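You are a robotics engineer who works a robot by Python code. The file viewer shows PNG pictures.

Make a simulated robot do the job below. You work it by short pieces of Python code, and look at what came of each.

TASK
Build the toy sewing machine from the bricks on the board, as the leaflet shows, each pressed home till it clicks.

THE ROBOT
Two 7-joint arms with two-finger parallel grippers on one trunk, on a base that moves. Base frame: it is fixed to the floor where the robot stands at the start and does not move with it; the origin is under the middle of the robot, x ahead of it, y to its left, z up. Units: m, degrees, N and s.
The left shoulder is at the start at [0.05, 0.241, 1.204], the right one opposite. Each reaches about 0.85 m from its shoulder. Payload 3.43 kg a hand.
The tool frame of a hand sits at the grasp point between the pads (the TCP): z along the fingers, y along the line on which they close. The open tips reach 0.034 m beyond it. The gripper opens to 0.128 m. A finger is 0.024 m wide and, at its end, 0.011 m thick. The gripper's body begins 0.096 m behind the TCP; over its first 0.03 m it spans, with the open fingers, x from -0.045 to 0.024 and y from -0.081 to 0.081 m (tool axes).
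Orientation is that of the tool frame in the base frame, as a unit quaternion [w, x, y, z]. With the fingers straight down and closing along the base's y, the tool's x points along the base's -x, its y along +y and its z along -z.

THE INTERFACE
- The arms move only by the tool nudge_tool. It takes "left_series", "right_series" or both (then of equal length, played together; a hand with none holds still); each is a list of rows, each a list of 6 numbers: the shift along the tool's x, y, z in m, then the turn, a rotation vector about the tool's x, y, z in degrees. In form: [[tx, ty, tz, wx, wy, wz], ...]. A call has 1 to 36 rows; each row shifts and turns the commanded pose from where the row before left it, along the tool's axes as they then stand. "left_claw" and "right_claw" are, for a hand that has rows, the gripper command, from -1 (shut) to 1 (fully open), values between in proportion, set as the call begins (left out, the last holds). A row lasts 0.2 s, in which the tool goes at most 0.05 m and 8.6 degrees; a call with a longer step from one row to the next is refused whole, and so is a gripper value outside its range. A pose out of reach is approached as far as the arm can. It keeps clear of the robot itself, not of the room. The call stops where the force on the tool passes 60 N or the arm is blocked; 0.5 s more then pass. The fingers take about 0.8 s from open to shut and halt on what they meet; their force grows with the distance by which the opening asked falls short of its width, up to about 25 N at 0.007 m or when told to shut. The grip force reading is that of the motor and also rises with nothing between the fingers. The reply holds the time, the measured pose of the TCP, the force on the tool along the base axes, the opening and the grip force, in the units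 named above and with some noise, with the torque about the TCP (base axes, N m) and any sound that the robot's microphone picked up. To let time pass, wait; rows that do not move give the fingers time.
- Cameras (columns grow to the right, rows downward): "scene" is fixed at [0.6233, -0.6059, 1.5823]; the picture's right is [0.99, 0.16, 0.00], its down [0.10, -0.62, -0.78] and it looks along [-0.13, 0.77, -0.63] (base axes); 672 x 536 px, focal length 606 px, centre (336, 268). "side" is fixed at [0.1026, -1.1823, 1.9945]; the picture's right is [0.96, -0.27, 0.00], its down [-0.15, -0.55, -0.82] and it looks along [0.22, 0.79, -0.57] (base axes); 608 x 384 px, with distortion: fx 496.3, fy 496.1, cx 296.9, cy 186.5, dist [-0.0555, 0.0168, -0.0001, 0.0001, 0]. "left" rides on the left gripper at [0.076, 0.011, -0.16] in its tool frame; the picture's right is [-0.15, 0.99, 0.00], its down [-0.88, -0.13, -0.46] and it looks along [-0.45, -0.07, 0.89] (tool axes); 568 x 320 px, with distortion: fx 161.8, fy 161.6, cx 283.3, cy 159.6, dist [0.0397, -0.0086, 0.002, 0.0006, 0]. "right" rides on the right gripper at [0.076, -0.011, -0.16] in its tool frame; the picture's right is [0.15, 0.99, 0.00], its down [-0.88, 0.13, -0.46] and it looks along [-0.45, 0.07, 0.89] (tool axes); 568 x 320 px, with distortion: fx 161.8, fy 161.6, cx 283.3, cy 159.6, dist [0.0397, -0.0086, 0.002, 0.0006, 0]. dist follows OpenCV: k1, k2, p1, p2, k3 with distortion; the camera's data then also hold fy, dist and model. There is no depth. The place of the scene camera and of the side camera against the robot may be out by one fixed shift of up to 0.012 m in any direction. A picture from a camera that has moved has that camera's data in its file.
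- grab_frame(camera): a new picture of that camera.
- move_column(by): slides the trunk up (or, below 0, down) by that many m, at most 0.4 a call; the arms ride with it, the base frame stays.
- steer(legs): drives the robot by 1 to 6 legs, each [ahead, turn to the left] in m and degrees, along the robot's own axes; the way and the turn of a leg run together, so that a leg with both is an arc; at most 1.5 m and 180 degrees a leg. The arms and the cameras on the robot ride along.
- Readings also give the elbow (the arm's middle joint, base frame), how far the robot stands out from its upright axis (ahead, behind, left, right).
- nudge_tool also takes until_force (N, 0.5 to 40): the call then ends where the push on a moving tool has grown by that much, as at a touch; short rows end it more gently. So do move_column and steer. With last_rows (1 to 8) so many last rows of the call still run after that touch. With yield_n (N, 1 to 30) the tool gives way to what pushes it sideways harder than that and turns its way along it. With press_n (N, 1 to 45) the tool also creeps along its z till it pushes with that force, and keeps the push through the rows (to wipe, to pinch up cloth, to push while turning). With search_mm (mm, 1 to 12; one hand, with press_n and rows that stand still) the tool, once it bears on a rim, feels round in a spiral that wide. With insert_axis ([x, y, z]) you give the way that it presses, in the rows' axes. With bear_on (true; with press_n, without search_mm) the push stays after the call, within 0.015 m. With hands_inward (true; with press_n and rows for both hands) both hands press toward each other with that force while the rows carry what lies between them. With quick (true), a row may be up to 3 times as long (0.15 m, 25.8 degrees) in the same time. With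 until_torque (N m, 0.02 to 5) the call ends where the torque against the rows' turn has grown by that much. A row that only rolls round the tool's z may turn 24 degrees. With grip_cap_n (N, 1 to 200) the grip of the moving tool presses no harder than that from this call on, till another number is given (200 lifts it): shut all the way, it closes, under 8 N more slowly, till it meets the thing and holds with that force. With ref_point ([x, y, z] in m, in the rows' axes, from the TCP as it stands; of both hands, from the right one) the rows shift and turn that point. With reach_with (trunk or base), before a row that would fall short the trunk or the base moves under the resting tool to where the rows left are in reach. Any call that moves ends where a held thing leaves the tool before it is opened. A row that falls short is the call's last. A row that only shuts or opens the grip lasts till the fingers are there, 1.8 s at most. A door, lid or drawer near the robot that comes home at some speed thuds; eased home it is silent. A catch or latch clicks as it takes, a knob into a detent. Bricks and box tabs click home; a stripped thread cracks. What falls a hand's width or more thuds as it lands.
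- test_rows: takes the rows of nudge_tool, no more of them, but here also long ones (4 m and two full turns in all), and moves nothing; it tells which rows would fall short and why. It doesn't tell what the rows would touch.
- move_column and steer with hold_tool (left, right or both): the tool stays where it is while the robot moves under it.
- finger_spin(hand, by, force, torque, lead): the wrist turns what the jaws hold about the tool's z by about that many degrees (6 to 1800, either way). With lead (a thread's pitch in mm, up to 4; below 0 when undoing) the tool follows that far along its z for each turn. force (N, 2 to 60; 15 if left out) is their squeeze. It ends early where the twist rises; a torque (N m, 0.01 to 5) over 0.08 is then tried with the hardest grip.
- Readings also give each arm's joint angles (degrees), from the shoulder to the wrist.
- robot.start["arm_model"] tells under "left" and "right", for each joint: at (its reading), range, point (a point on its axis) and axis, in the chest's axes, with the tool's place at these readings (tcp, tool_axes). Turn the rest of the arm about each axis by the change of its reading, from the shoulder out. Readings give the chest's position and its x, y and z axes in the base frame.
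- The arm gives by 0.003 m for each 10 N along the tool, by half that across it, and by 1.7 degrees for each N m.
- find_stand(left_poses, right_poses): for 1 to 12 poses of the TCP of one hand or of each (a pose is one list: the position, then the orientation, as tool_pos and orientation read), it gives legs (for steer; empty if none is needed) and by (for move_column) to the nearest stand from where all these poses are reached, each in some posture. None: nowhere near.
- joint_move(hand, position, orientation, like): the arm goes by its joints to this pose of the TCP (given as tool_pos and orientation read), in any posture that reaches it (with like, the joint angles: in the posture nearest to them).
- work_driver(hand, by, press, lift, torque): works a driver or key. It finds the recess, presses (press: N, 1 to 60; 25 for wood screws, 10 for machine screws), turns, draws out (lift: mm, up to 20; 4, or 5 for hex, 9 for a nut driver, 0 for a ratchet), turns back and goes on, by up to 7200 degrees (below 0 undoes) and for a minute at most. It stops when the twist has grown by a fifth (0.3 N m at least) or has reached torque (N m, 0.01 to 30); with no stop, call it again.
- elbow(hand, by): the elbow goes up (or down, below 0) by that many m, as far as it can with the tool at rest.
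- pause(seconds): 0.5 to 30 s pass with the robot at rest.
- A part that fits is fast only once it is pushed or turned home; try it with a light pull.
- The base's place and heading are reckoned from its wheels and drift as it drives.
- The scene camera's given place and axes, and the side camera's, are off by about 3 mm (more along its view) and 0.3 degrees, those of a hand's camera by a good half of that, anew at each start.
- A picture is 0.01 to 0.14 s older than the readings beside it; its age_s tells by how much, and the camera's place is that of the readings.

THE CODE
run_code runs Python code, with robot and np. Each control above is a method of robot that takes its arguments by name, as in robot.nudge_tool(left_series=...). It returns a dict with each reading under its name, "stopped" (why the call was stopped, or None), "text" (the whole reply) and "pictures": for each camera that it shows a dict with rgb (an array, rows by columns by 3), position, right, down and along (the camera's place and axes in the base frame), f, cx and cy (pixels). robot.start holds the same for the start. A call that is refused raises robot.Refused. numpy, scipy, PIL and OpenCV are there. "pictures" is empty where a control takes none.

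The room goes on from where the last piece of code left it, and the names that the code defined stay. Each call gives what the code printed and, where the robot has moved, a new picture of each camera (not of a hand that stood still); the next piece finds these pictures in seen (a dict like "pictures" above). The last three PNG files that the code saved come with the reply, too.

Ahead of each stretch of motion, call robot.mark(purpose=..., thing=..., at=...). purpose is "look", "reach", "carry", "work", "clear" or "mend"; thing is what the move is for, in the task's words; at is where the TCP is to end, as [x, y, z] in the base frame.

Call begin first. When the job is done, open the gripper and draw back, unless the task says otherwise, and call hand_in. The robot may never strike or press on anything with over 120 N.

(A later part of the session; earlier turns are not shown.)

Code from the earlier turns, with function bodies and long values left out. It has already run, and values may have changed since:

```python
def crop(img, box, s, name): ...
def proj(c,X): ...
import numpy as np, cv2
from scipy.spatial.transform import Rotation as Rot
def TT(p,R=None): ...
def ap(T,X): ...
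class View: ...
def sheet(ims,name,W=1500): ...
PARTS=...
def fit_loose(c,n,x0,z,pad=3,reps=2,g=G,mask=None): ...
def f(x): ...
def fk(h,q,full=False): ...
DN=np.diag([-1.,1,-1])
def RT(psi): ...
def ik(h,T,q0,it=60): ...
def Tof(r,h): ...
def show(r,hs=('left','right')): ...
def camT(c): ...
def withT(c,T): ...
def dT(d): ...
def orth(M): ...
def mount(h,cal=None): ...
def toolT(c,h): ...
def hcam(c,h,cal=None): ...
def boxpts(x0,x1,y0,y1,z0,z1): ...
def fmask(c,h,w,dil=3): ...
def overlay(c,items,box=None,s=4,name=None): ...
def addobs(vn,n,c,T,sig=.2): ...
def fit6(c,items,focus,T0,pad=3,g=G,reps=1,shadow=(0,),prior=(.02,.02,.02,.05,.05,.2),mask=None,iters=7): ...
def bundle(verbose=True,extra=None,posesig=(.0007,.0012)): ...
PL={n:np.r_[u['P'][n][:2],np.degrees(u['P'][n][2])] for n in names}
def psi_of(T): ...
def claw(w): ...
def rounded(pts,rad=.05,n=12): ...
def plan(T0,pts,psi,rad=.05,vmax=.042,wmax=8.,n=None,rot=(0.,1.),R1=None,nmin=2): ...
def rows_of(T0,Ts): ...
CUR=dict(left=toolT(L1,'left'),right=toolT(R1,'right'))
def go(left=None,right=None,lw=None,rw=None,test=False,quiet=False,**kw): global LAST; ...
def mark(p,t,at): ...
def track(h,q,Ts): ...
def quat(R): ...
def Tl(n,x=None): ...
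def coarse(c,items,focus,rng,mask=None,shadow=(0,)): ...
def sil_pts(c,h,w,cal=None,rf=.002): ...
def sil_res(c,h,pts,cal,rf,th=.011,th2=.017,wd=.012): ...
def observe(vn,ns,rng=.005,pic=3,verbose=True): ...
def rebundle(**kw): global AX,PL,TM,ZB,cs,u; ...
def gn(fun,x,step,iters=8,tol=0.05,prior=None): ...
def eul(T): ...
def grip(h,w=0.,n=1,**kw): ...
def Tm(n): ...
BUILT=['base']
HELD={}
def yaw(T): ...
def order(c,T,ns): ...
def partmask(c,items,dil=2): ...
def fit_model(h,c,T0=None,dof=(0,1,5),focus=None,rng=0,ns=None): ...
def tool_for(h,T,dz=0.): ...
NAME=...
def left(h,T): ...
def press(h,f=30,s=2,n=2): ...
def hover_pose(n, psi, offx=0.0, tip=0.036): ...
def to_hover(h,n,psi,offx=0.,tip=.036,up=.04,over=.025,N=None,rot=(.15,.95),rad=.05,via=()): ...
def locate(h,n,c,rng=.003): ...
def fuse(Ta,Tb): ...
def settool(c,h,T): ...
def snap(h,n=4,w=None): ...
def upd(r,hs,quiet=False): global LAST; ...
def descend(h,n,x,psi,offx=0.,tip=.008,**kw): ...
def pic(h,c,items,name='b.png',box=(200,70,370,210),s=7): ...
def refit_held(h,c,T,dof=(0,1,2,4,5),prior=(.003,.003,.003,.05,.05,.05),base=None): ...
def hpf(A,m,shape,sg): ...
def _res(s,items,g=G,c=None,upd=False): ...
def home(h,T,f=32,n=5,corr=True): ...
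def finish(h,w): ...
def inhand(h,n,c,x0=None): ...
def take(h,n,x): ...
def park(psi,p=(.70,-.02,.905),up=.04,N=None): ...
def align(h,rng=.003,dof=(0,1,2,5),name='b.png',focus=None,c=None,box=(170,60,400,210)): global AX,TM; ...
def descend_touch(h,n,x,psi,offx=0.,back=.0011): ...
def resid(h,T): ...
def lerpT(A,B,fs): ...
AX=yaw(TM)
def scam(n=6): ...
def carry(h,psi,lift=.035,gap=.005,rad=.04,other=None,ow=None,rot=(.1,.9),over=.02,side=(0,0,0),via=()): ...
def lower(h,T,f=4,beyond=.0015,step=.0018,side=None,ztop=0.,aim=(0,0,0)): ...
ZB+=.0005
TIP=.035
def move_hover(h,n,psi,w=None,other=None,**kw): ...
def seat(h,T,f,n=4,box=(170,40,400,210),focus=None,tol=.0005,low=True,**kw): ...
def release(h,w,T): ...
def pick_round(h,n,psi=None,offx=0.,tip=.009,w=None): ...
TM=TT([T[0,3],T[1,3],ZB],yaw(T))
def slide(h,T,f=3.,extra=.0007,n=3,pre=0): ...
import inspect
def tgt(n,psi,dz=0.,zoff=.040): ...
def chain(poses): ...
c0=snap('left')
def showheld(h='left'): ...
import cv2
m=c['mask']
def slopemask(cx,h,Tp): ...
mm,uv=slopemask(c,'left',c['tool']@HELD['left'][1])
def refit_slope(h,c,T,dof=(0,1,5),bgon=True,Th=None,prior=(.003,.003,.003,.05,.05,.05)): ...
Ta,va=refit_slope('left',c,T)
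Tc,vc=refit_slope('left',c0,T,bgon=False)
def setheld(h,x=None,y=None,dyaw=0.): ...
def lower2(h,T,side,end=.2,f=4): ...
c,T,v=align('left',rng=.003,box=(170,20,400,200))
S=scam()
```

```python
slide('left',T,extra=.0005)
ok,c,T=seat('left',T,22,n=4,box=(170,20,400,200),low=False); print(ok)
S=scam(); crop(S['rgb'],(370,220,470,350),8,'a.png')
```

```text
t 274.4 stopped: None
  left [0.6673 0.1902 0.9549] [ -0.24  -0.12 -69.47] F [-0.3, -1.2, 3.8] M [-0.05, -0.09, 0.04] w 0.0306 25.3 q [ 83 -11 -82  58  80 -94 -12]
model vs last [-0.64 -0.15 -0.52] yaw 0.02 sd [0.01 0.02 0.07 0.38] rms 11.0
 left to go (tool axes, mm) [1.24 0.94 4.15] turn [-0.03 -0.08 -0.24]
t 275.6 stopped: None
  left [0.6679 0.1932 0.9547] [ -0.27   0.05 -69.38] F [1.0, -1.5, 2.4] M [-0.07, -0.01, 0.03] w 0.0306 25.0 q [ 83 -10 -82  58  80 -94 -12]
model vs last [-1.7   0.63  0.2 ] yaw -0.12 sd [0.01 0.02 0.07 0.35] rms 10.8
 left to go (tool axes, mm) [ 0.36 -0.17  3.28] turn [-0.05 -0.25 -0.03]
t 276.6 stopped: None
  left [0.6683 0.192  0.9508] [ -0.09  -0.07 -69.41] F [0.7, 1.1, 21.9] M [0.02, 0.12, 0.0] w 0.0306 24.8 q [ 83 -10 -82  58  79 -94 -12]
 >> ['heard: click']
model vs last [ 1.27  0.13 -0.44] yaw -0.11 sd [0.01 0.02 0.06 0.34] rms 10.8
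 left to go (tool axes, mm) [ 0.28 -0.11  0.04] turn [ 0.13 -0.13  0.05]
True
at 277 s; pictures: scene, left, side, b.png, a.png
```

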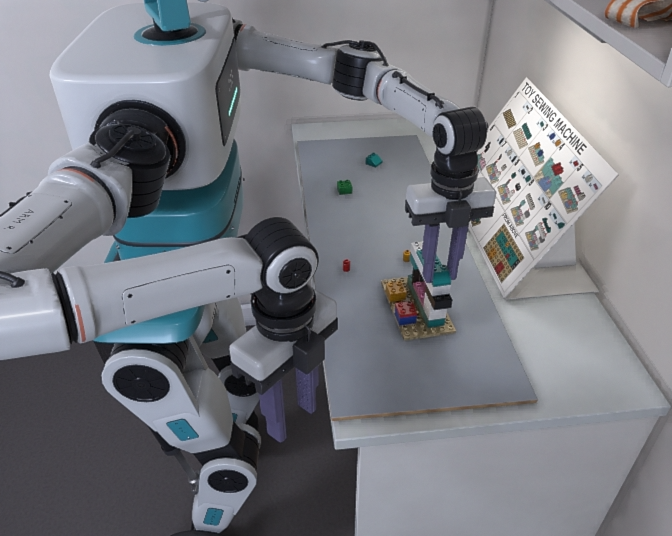

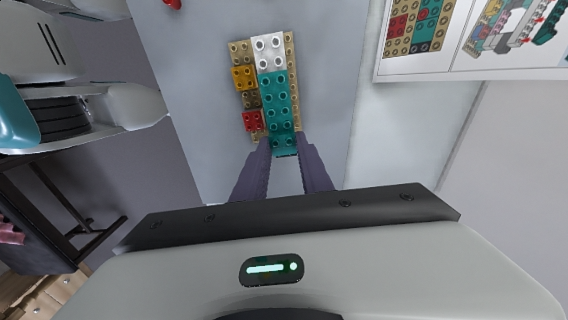

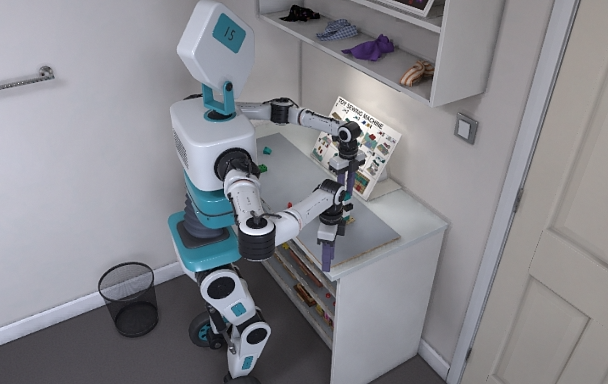

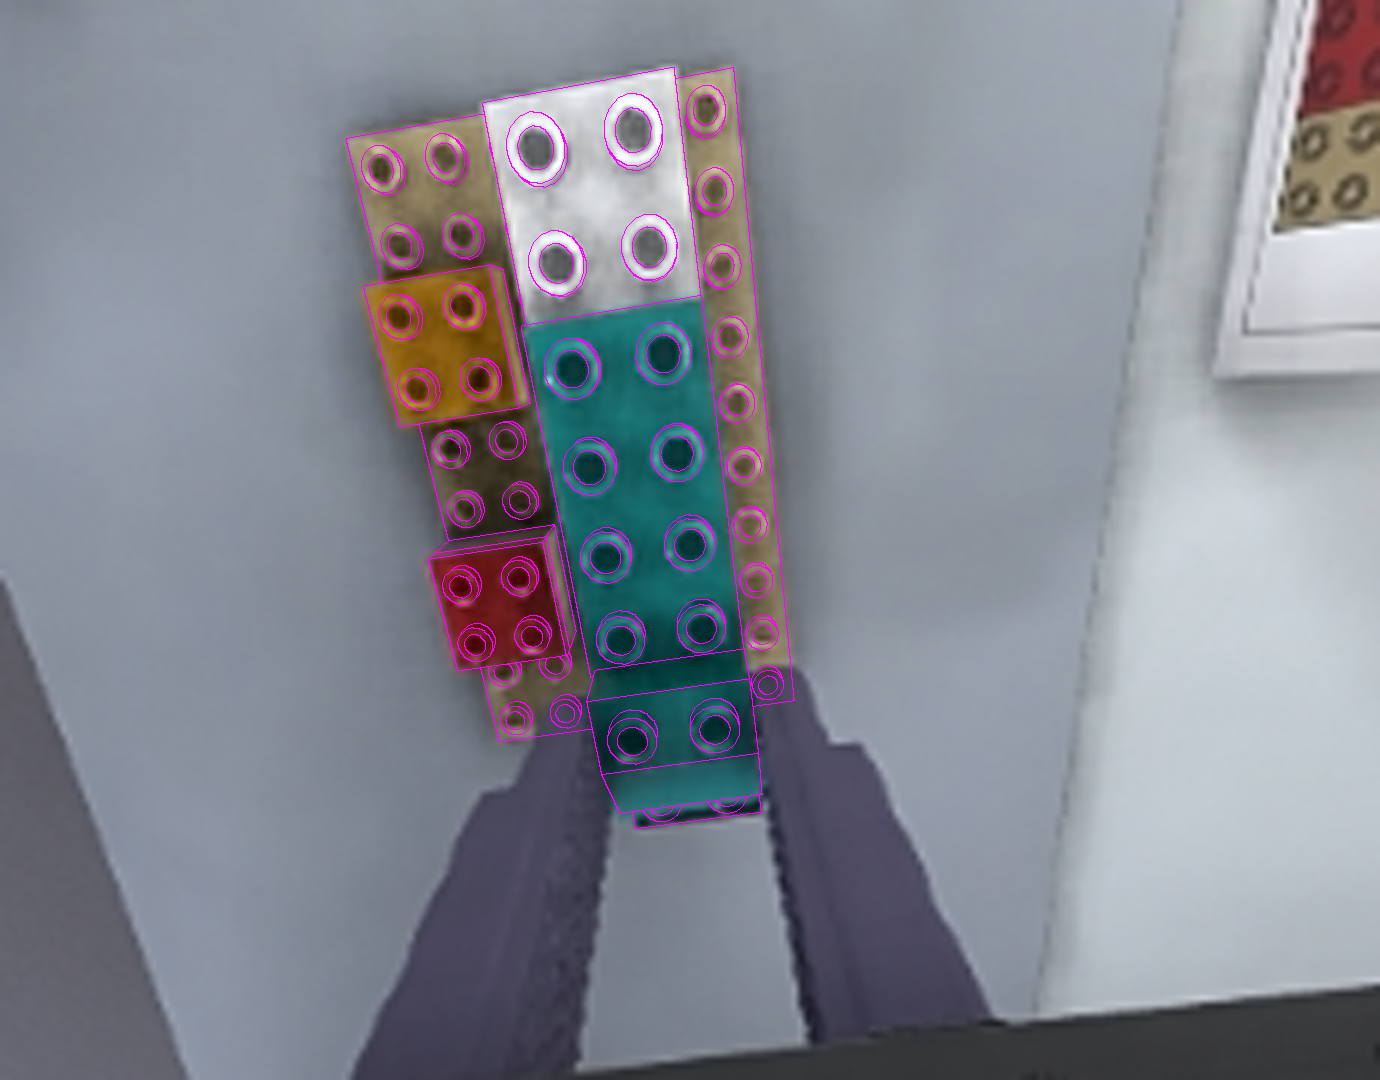

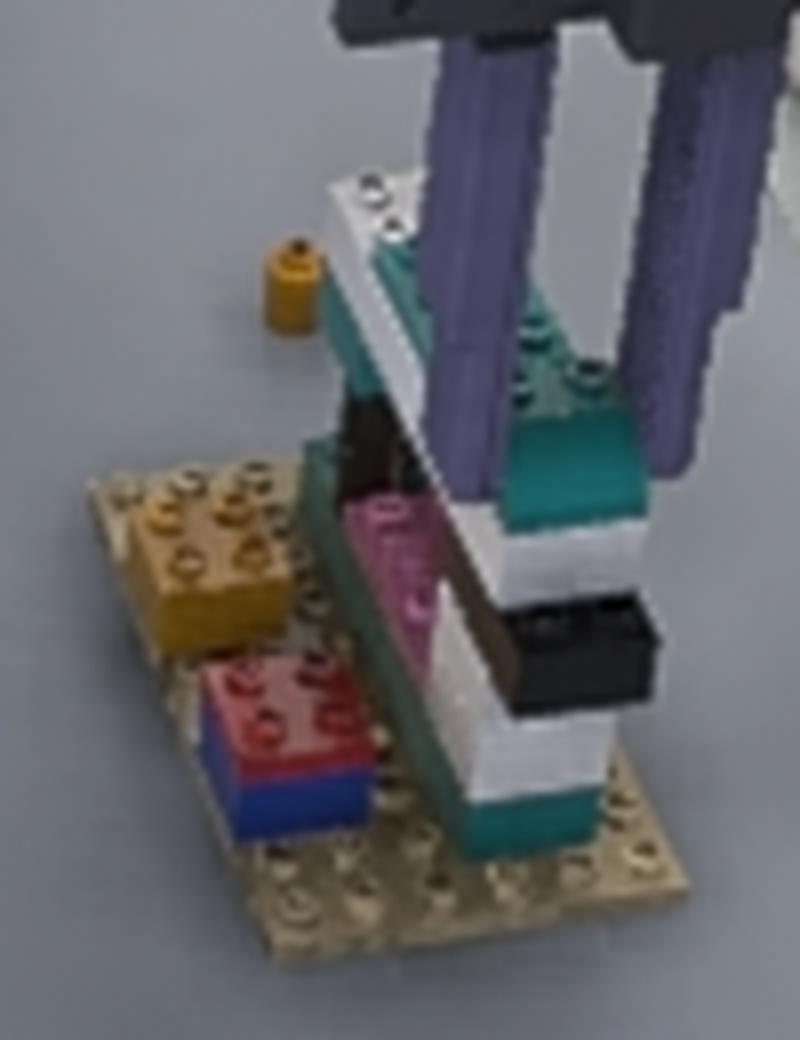

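```python
finish('left',.044)
Ts=to_hover('left','slA',PL['slA'][2],offx=-.0015,up=.04,over=.03,tip=.034,rad=[.016,.05])
for T_ in Ts[:7]: print(T_[:3,3].round(3),round(psi_of(T_),1))
move_hover('left','slA',PL['slA'][2],offx=-.0015,up=.04,over=.03,tip=.034,rad=[.016,.05])
c=snap('left'); x,v=locate('left','slA',c,rng=.005)
sheet([v.pic(6)],'a.png')
```

```text
t 277.3 stopped: None
  left [0.6683 0.192  0.9509] [ -0.19  -0.07 -69.41] F [0.5, -0.5, 3.1] M [-0.08, -0.06, 0.04] w 0.0306 25.0 q [ 83 -10 -82  58  79 -94 -12]
t 278.3 stopped: None
  left [0.6693 0.1926 0.9517] [ -0.2   -0.03 -69.36] F [0.3, 0.0, -0.7] M [0.02, -0.04, -0.02] w 0.0432 0.0 q [ 83 -10 -82  58  79 -94 -12]
[0.669 0.193 0.958] -69.4
[0.669 0.193 0.979] -69.4
[0.661 0.219 0.988] -69.4
[0.649 0.257 0.982] -68.3
[0.637 0.295 0.976] -65.3
[0.626 0.334 0.97 ] -62.2
[0.614 0.372 0.964] -59.1
19 rows: every row is in reach
t 282.6 stopped: None
  left [0.4933 0.7543 0.876 ] [ -0.31   0.1  -27.1 ] F [0.3, 0.4, -0.1] M [0.01, 0.0, 0.0] w 0.0432 0.2 q [ 61  80 -74  96  84 -79 -21]
  aim [0.4951 0.754  0.8763]
located slA [  0.4971   0.7535 -28.1315] vs [ 0.6  0.2 -0.8] rms 8.6
at 283 s; pictures: scene, left, side, a.png
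```

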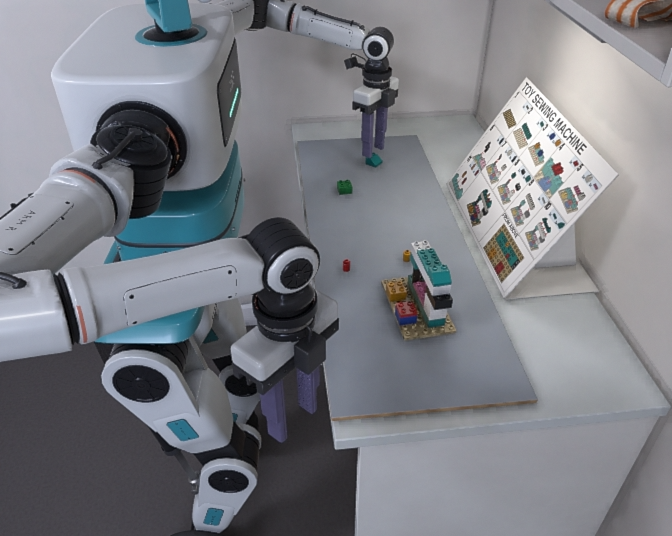

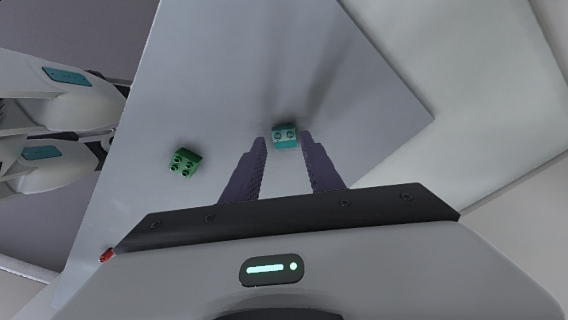

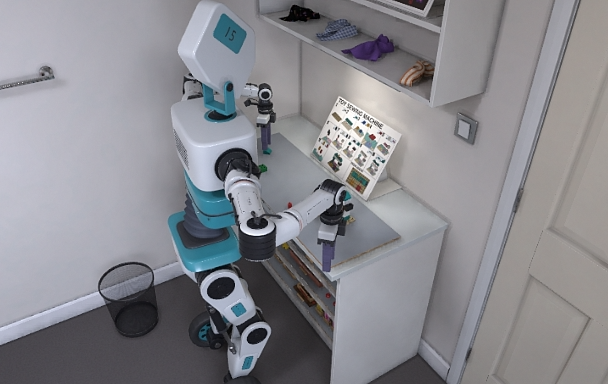

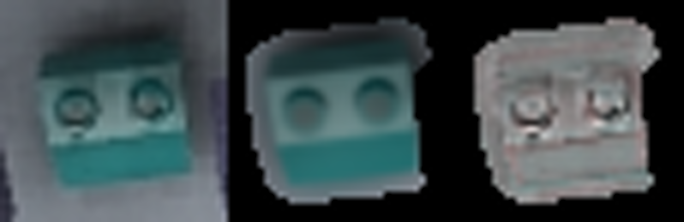

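```python
descend('left','slA',x,x[2]+.3,offx=-.0015,tip=.0055)
c0=snap('left'); x0,v0=locate('left','slA',c0,rng=.002)
c,v2=take('left','slA',x0)
print('before closing',(ap(np.linalg.inv(c0['tool']),[*x0[:2],ZB])*1000).round(2), x0[2]-psi_of(c0['tool']))
showheld()
Tc,vc=refit_slope('left',c,TM,bgon=False); ctake=c
sheet([v0.pic(6),v2.pic(6)],'a.png')
```

```text
t 283.6 stopped: None
  left [0.4956 0.7543 0.8469] [  0.35   0.08 -28.12] F [-0.9, -0.5, 1.0] M [-0.01, 0.02, 0.0] w 0.0432 0.1 q [ 61  78 -78  94  82 -74 -22]
  aim [0.4957 0.7542 0.8478]
located slA [  0.4961   0.7537 -27.0047] vs [-0.4  0.3  0.3] rms 8.7
t 284.4 stopped: None
  left [0.4956 0.7541 0.8469] [  0.36   0.07 -28.12] F [0.3, -0.2, -0.4] M [0.03, 0.0, -0.02] w 0.0305 24.6 q [ 61  78 -78  94  82 -74 -22]
in hand slA [-1.45  0.19 39.61] yaw seen 1.78 rms 8.4
before closing [-0.81 -0.59 39.59] 1.1108641061751463
held now [-1.45 -0.01 39.61] [-0.36 -0.07 -0.2 ]
held [-1.59  0.01 39.61] rot [-0.37 -0.07  0.79] sd [0.08 0.1  5.78] 9.3
at 284 s; pictures: scene, left, side, a.png
```

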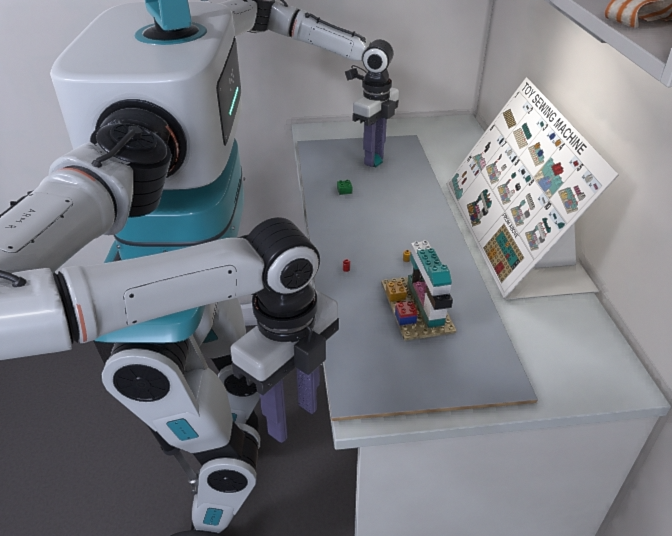

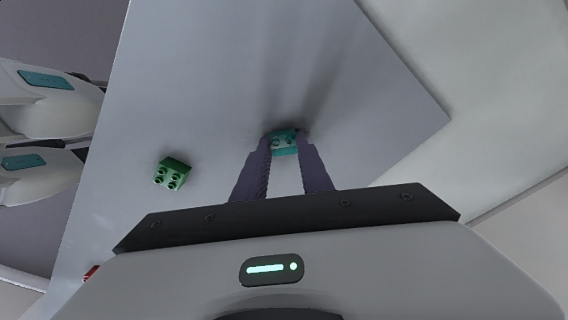

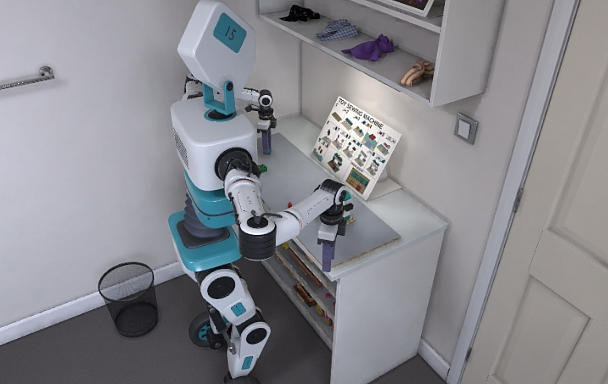

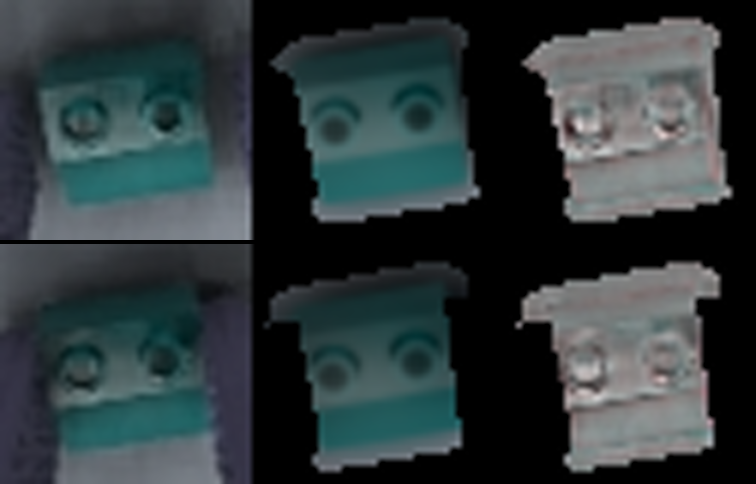

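```python
setheld('left',x=-.0013,y=-.00003,dyaw=.3)
r=carry('left',AX+180,lift=.09,gap=.009,over=.02,rad=[.06,.025],side=(-.0015,0,0),rot=(.08,.88))
c,T,v=align('left',rng=.005,box=(170,20,400,200))
Ta,va=refit_slope('left',c,T); Th4,v4=refit_held('left',c,T,dof=(0,1,5))
sheet([va.pic(6),v4.pic(6)],'a.png')
```

```text
held now [-1.3  -0.03 39.61] [-0.36 -0.07  0.1 ]
24 rows: every row is in reach
t 289.5 stopped: None
  left [0.6362 0.2827 0.9639] [  0.5    0.25 110.69] F [0.3, -1.4, -0.1] M [0.02, 0.0, 0.02] w 0.0305 24.8 q [  77    8  -73   83   76 -102  172]
  aim [0.6348 0.2807 0.9629] 110.54
model vs last [-1.32  0.66 -1.81] yaw 0.07 sd [0.02 0.02 0.06 0.33] rms 9.9
 left to go (tool axes, mm) [ 1.39  1.29 16.38] turn [ 0.13 -0.18  0.08]
held [-1.11  0.4  39.61] rot [-0.37 -0.06  1.34] sd [0.08 0.1  6.06] 8.8
held [-1.4   0.18 39.61] rot [-0.36 -0.07  0.55] sd [0.07 0.1  5.82] 8.5
at 290 s; pictures: scene, left, side, b.png, a.png
```

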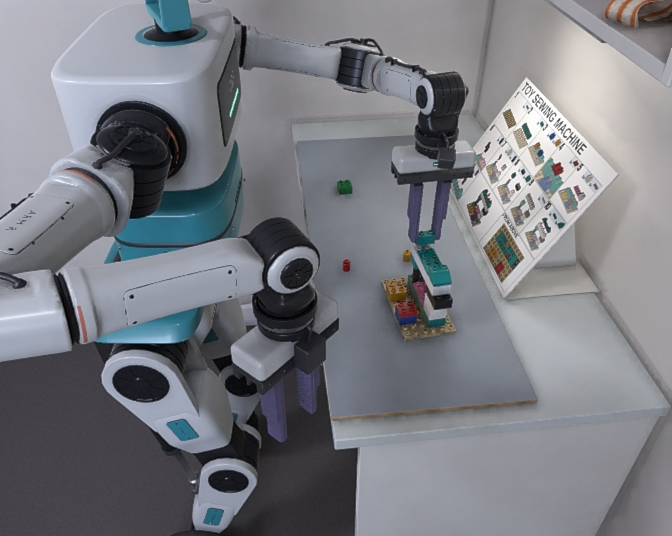

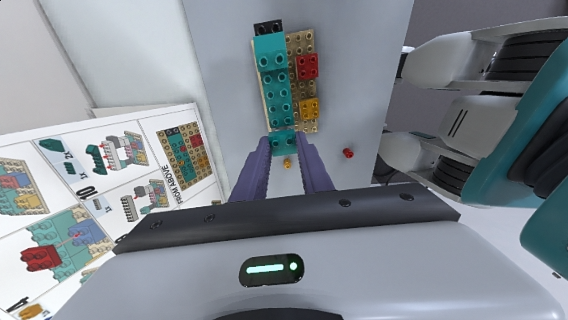

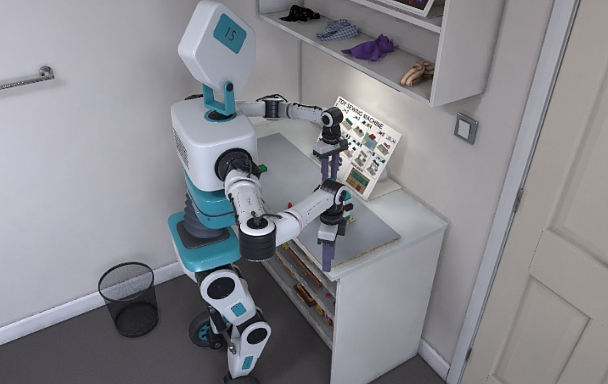

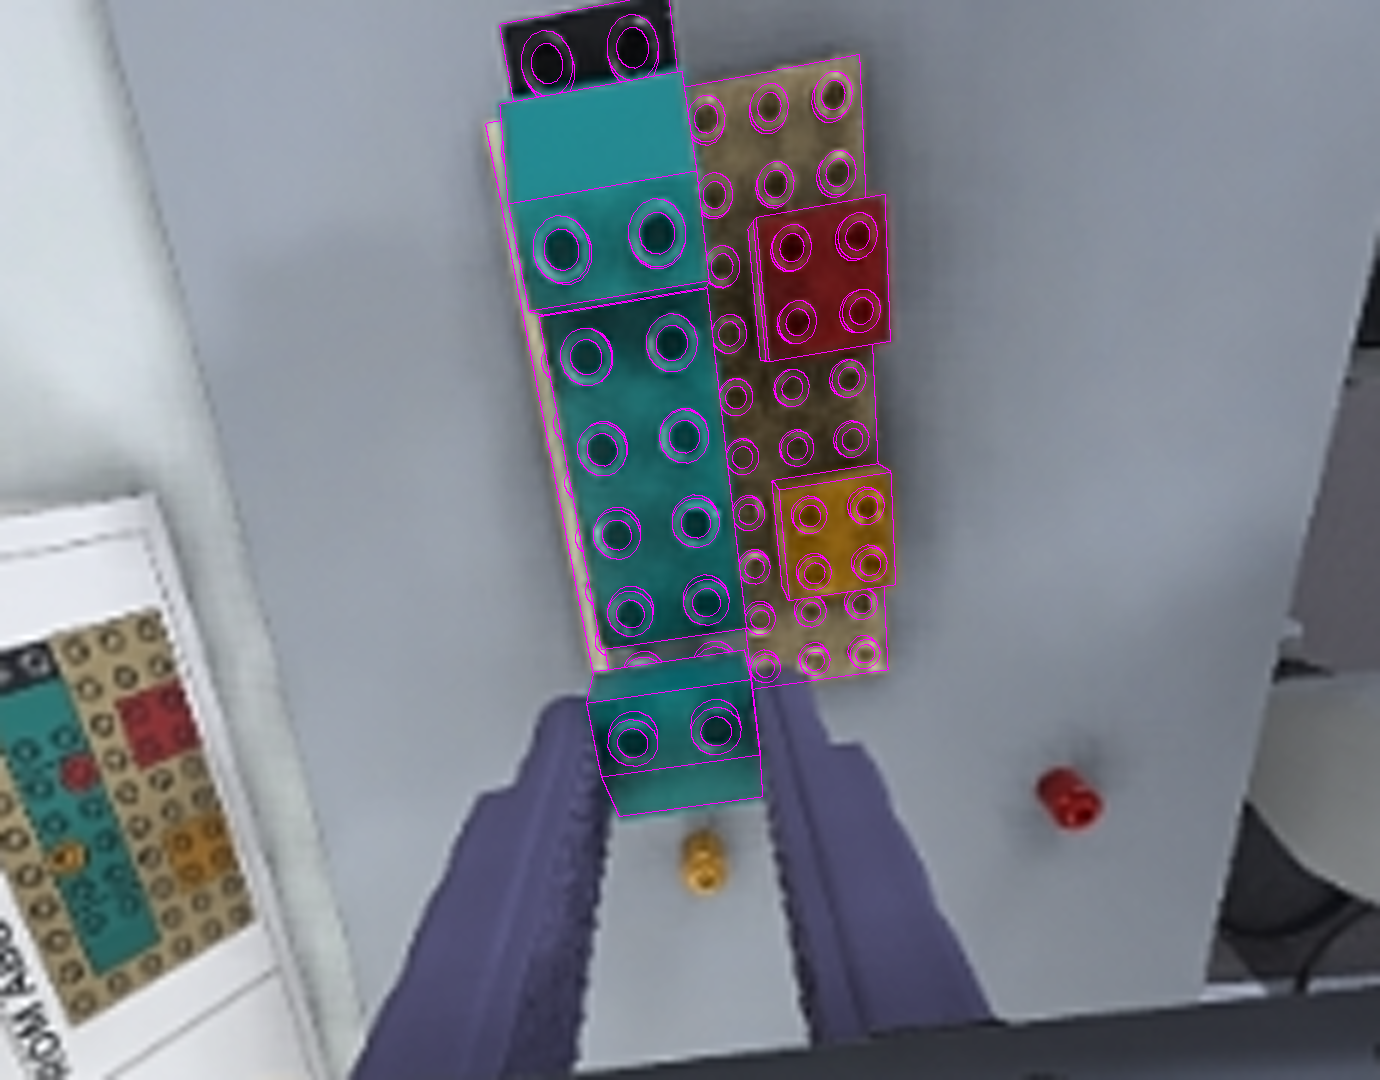

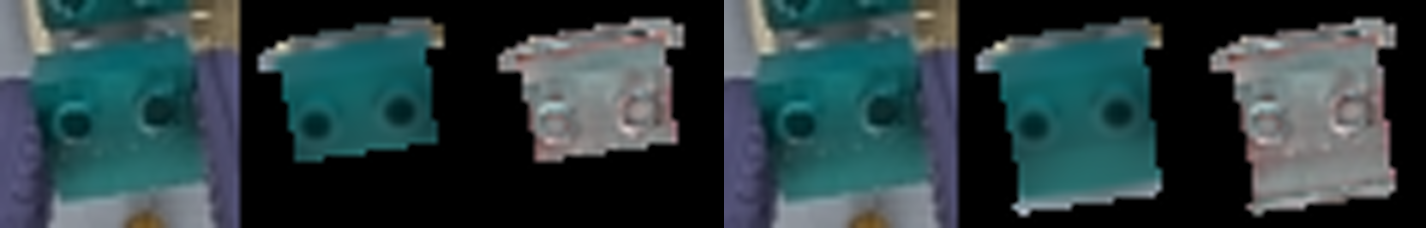

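```python
setheld('left',x=-.0012,y=.00003,dyaw=0.1)
lower2('left',T,(-.0006,0,0),end=.2,f=3.5)
c,T,v=align('left',rng=.003,box=(170,10,400,190))
S=scam(); crop(S['rgb'],(370,220,470,350),8,'a.png')
```

```text
held now [-1.2   0.03 39.61] [-0.36 -0.07  0.2 ]
t 291.6 stopped: stopped in row 8 (left hand): the force on the tool changed by as much as was asked; the c
  left [0.635  0.2806 0.9531] [  0.43  -0.15 110.6 ] F [0.1, -0.2, 0.0] M [0.02, 0.0, 0.0] w 0.0305 25.3 q [  76    7  -74   82   74 -102  172]
model vs last [-0.19 -0.55 -0.6 ] yaw -0.02 sd [0.02 0.02 0.06 0.34] rms 10.1
 left to go (tool axes, mm) [-0.31  0.02  4.39] turn [0.06 0.22 0.12]
at 292 s; pictures: scene, left, side, b.png, a.png
```

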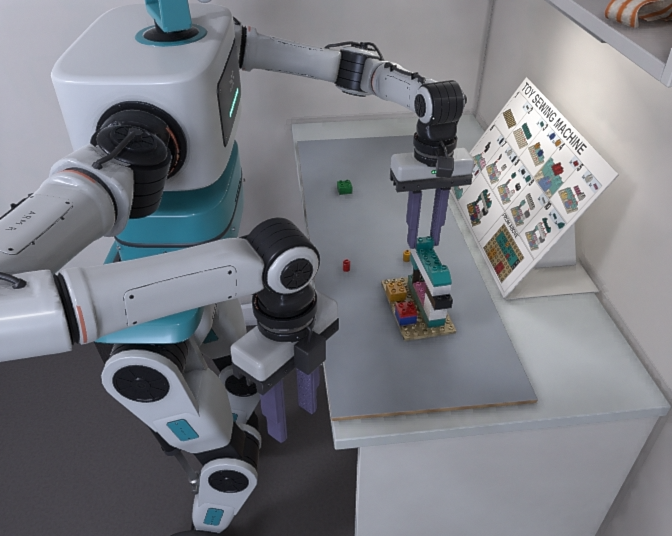

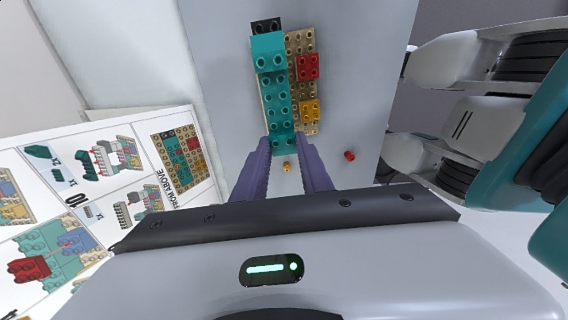

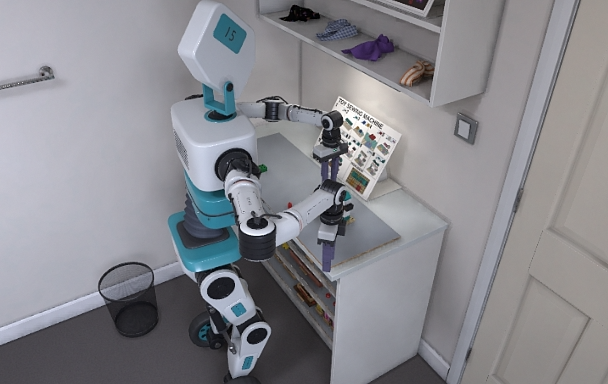

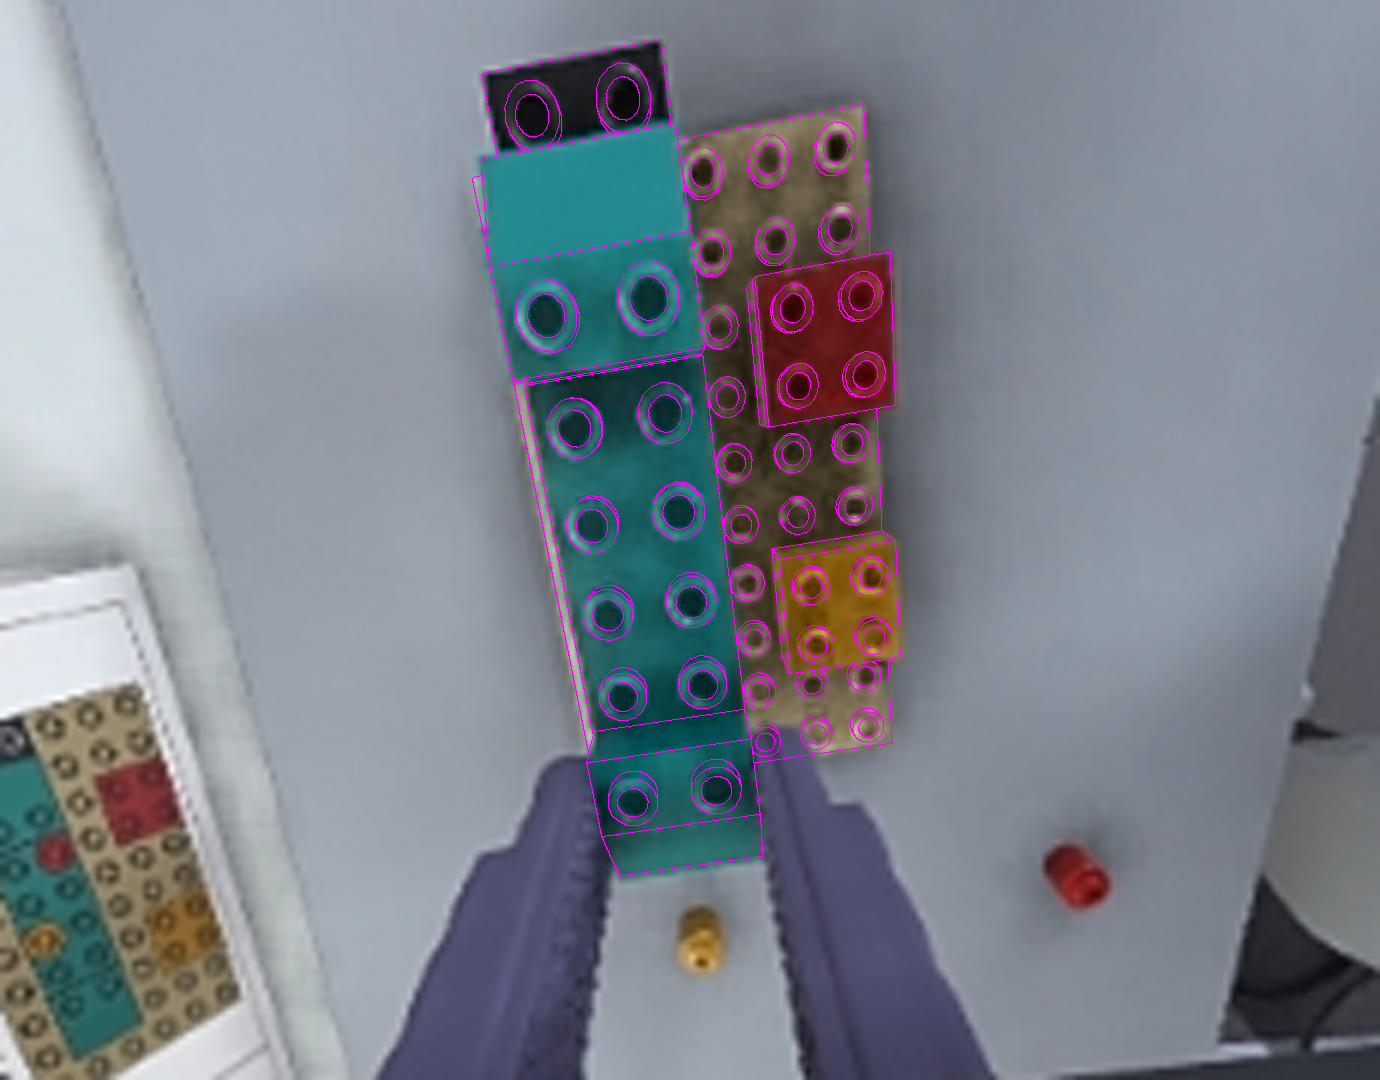

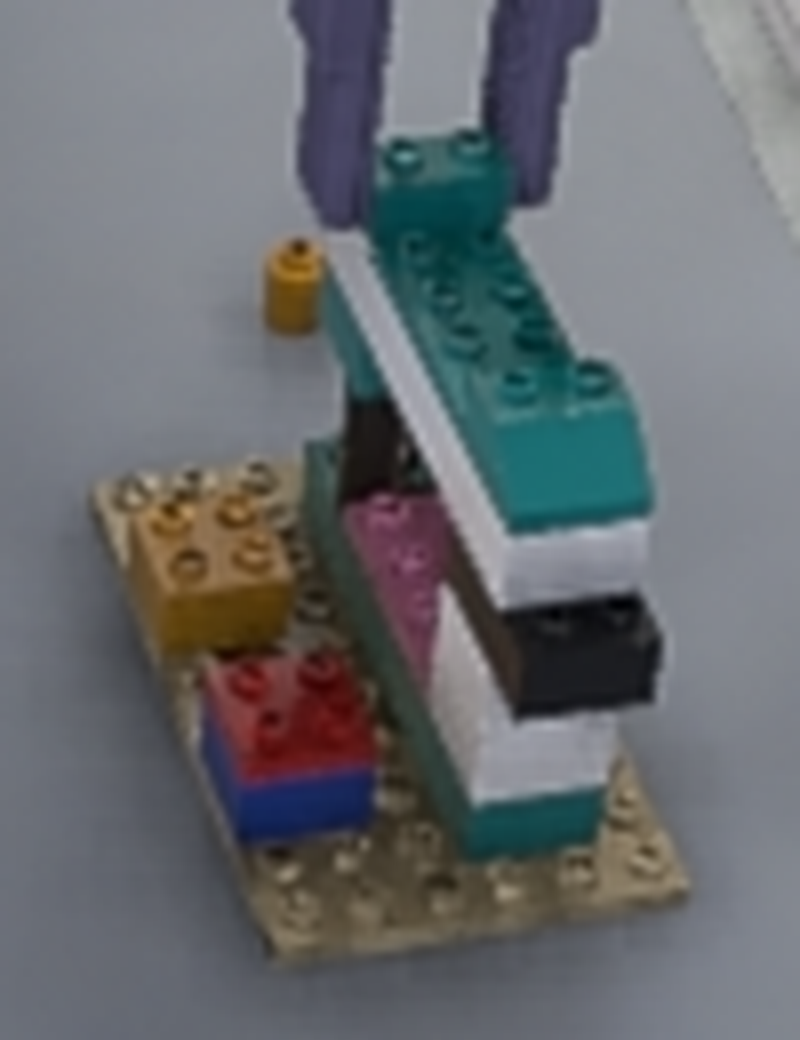

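```python
ok=home('left',T,f=22,n=4,corr=False); print(ok)
c,T,v=align('left',rng=.002,box=(170,10,400,190))
S=scam(); crop(S['rgb'],(370,220,470,350),8,'a.png')
```

```text
t 292.7 stopped: None
  left [0.6351 0.2806 0.9498] [  0.2    0.04 110.71] F [-1.6, 2.3, 21.9] M [0.11, 0.28, 0.0] w 0.0305 24.6 q [  76    8  -74   82   74 -101  172]
 >> ['heard: click']
True
model vs last [ 0.25  0.32 -1.01] yaw 0.12 sd [0.01 0.02 0.06 0.32] rms 10.0
 left to go (tool axes, mm) [-0.17 -0.11  1.44] turn [-0.16  0.03  0.1 ]
at 293 s; pictures: scene, left, side, b.png, a.png
```

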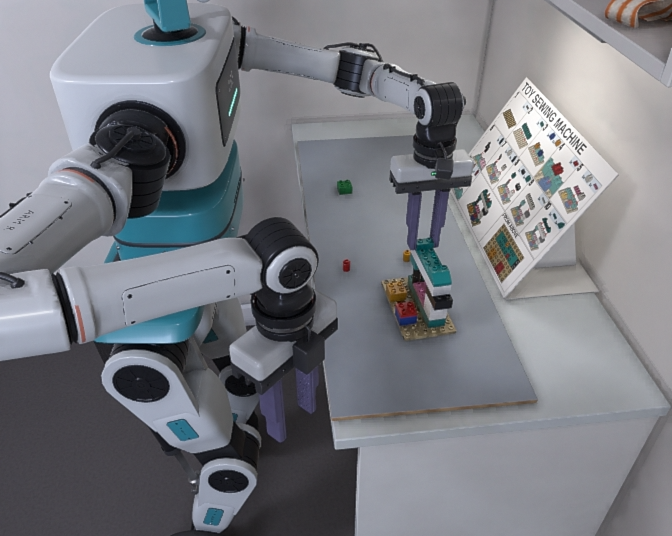

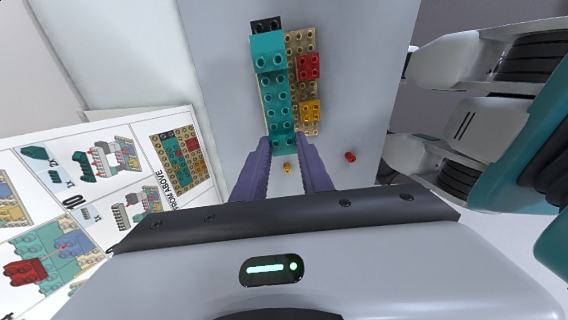

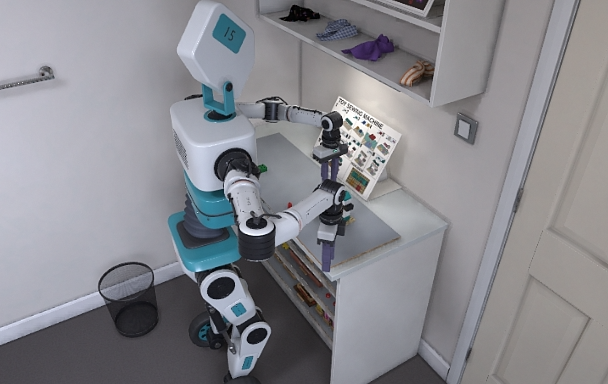

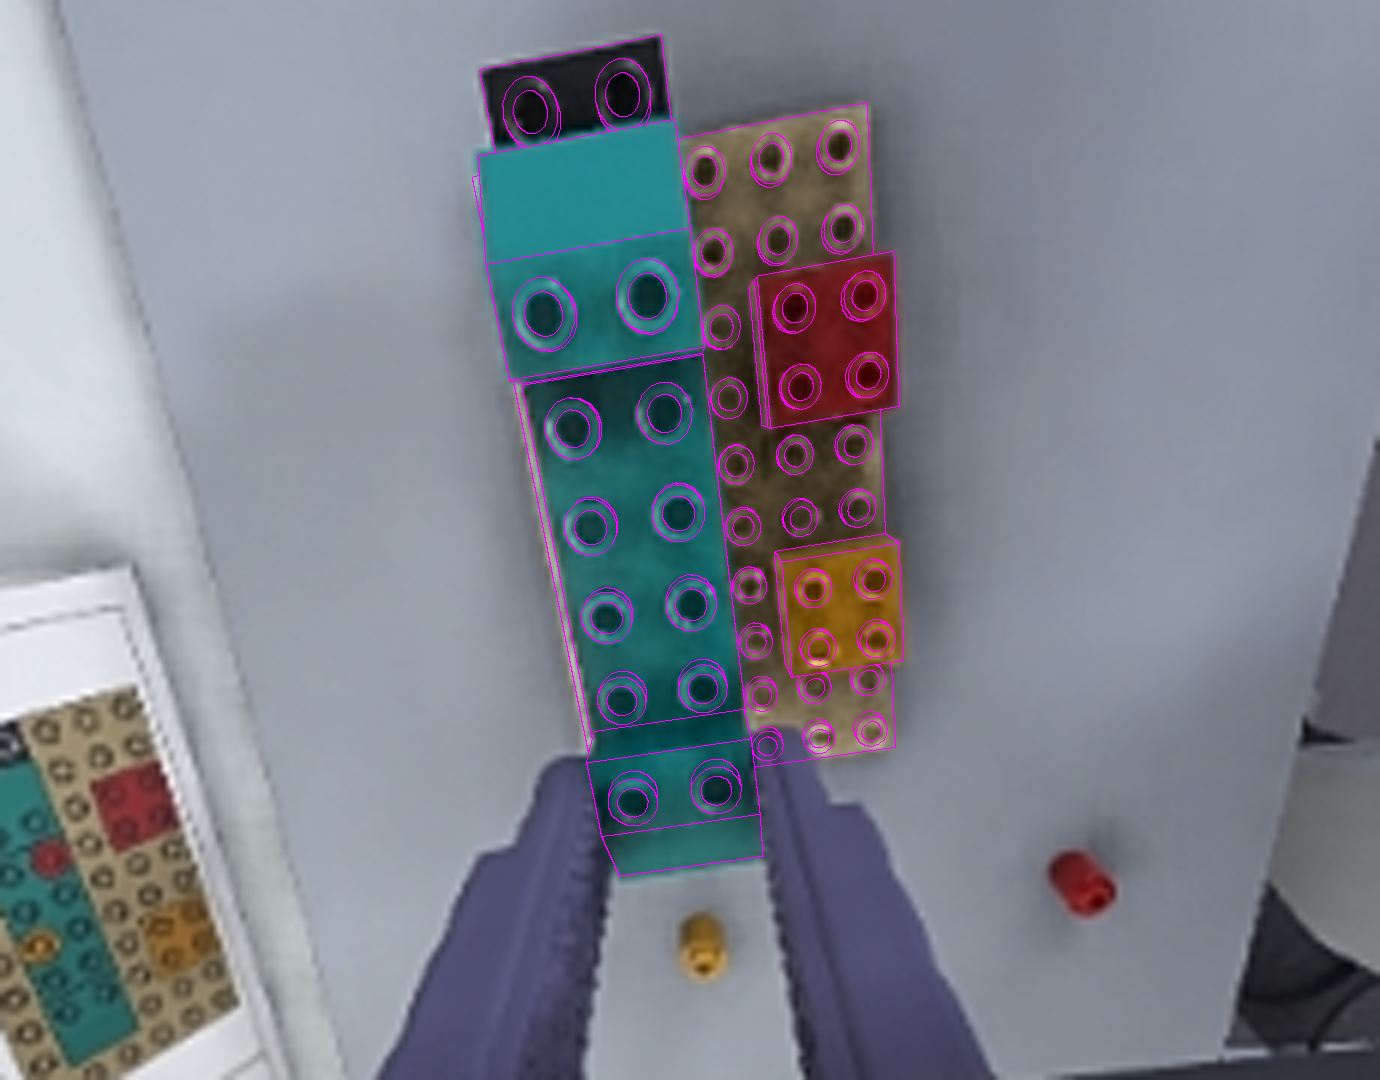

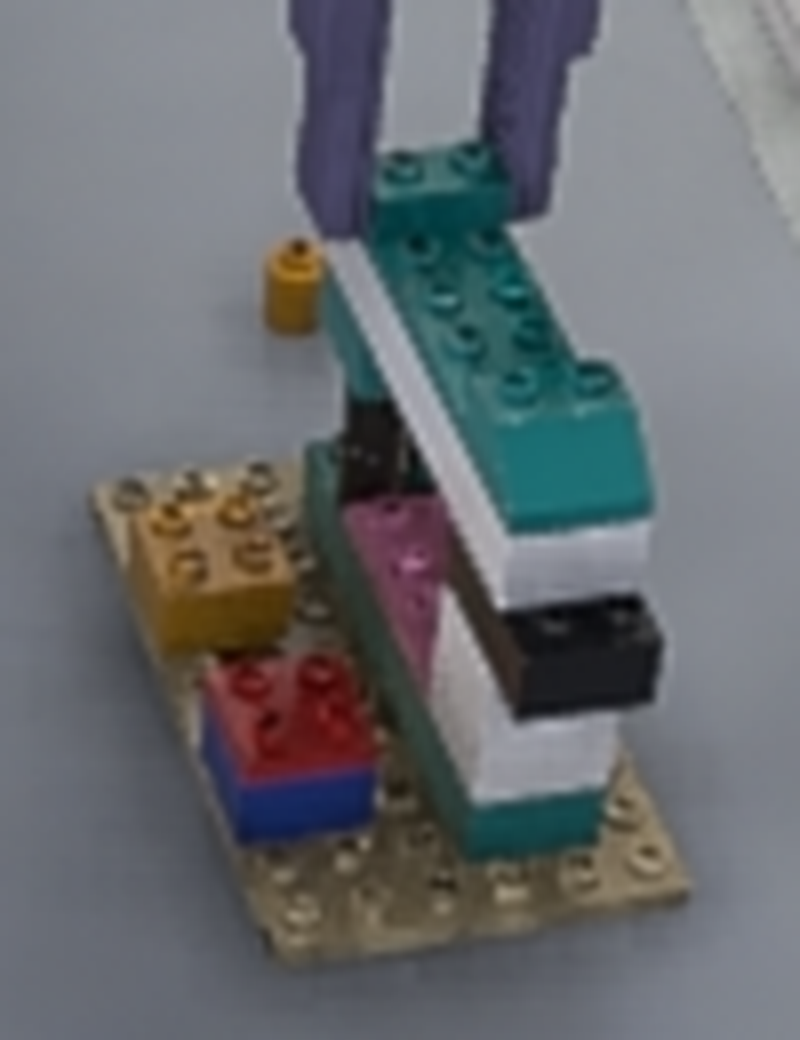

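```python
pY=np.r_[PL['yr'][:2],ZB+.044]; pR=np.r_[PL['rr'][:2],ZB+.044]; U=lambda z:TT([0,0,z])
for a,b in ((98,98),(98,90),(98,105)):
    seq=[U(.035)@CUR['left'],U(.12)@TT(pY,RT(a)),TT(pY,RT(a)),U(.14)@TT(pY,RT(a)),tgt('yr',a,.03,.044),tgt('yr',a,0,.044),tgt('yr',a,.03,.044),U(.12)@TT(pR,RT(b)),TT(pR,RT(b)),U(.14)@TT(pR,RT(b)),tgt('rr',AX+180,.03,.044),tgt('rr',AX+180,0,.044),tgt('rr',AX+180+6,0,.044)]
    print(a,b,robot.test_rows(left_series=chain(seq))['text'][:400])
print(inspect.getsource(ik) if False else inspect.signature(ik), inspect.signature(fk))
for n in ('yr','rr'):
    cc=hcam(c,'left'); x_,v_,sd=fit_loose(cc,n,PL[n],ZB); print(n,x_.round(4),PL[n].round(4),round(v_.rms,1))
Ts=to_hover('left','yr',98,up=.034,over=.085,tip=.035,rad=[.014,.045])
for T_ in Ts: print(T_[:3,3].round(3),round(psi_of(T_),1), (ap(np.linalg.inv(TM),T_[:3,3]-[0,0,TIP])*1000).round(0))
```

```text
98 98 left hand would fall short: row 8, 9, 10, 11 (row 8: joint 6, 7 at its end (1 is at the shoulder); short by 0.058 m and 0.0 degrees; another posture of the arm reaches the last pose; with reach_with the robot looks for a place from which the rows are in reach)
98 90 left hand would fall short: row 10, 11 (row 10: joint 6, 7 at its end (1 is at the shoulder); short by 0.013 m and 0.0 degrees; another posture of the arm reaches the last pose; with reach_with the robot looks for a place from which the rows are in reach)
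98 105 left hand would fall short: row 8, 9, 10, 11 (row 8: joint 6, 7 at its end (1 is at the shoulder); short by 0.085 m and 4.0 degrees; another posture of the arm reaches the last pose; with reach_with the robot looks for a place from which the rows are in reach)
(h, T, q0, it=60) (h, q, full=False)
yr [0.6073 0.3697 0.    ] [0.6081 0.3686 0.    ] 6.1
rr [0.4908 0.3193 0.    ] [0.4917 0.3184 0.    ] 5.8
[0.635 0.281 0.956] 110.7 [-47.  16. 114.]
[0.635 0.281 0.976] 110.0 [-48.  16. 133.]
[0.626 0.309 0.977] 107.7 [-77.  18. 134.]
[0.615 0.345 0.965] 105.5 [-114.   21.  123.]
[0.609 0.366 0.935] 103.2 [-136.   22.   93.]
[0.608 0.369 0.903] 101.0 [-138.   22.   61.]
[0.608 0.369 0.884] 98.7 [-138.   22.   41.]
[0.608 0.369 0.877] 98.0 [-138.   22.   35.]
at 293 s; pictures: scene, side
```

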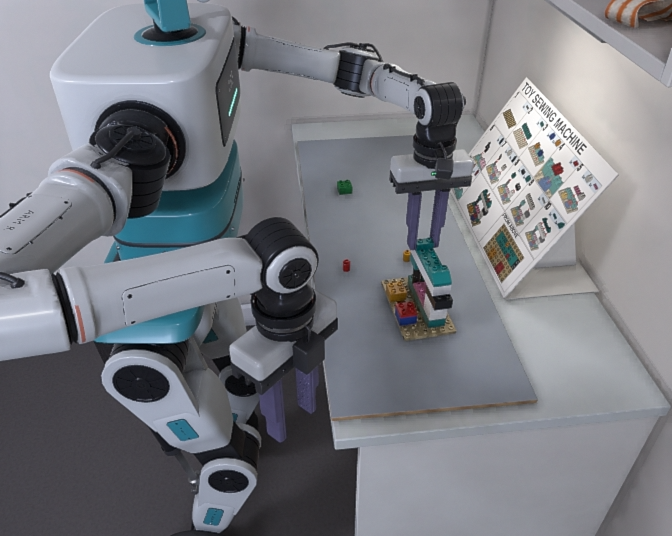

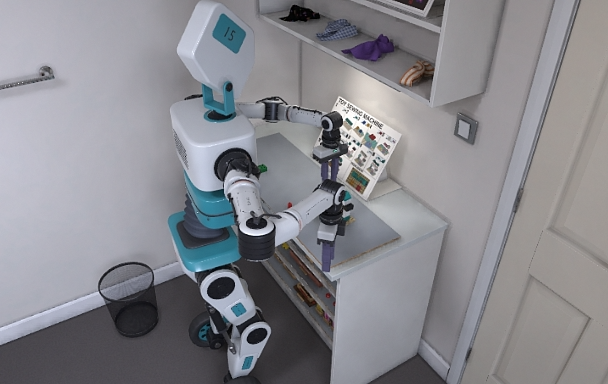

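```python
PL['yr'][:2]=[.6077,.3691]; PL['rr'][:2]=[.4912,.3189]
seq=[U(.035)@CUR['left'],U(.12)@TT(pY,RT(60)),TT(pY,RT(35)),U(.14)@TT(pY,RT(0)),tgt('yr',AX,.03,.044),tgt('yr',AX,0,.044),tgt('yr',AX,.03,.044),U(.12)@TT(pR,RT(AX)),TT(pR,RT(AX)),U(.14)@TT(pR,RT(AX)),tgt('rr',AX,.03,.044),tgt('rr',AX,0,.044)]
t=robot.test_rows(left_series=chain(seq))['text']; print(t); assert 'every row' in t
finish('left',.044)
Ts=to_hover('left','yr',40,up=.034,over=.085,tip=.035,rad=[.014,.045],rot=(.2,1.))
for T_ in Ts: print(T_[:3,3].round(3),round(psi_of(T_),1), (ap(np.linalg.inv(TM),T_[:3,3]-[0,0,TIP])*1000).round(0))
```

```text
every row is in reach
t 293.4 stopped: None
  left [0.6352 0.2805 0.9498] [  0.26  -0.04 110.71] F [-0.9, 0.7, 1.5] M [0.03, 0.01, -0.03] w 0.0305 24.6 q [  76    8  -74   82   74 -102  172]
t 294.1 stopped: None
  left [0.6351 0.2805 0.9499] [  0.26  -0.04 110.71] F [0.3, 0.1, -0.6] M [0.02, 0.02, -0.02] w 0.0438 0.0 q [  76    8  -74   82   74 -102  172]
[0.635 0.281 0.953] 110.7 [-47.  16. 111.]
[0.635 0.281 0.962] 110.7 [-47.  16. 119.]
[0.635 0.282 0.976] 110.7 [-48.  16. 134.]
[0.63  0.296 0.98 ] 108.3 [-63.  17. 138.]
[0.625 0.313 0.976] 101.0 [-80.  18. 134.]
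[0.62  0.329 0.972] 93.6 [-98.  19. 130.]
[0.615 0.345 0.965] 86.3 [-114.   20.  123.]
[0.611 0.358 0.954] 79.0 [-127.   21.  112.]
[0.609 0.366 0.939] 71.7 [-136.   22.   97.]
[0.608 0.369 0.922] 64.4 [-139.   22.   79.]
[0.608 0.369 0.904] 57.1 [-139.   22.   62.]
[0.608 0.369 0.889] 49.8 [-139.   22.   47.]
[0.608 0.369 0.88 ] 42.4 [-139.   22.   38.]
[0.608 0.369 0.877] 40.0 [-139.   22.   35.]
at 294 s; pictures: scene, left, side
```

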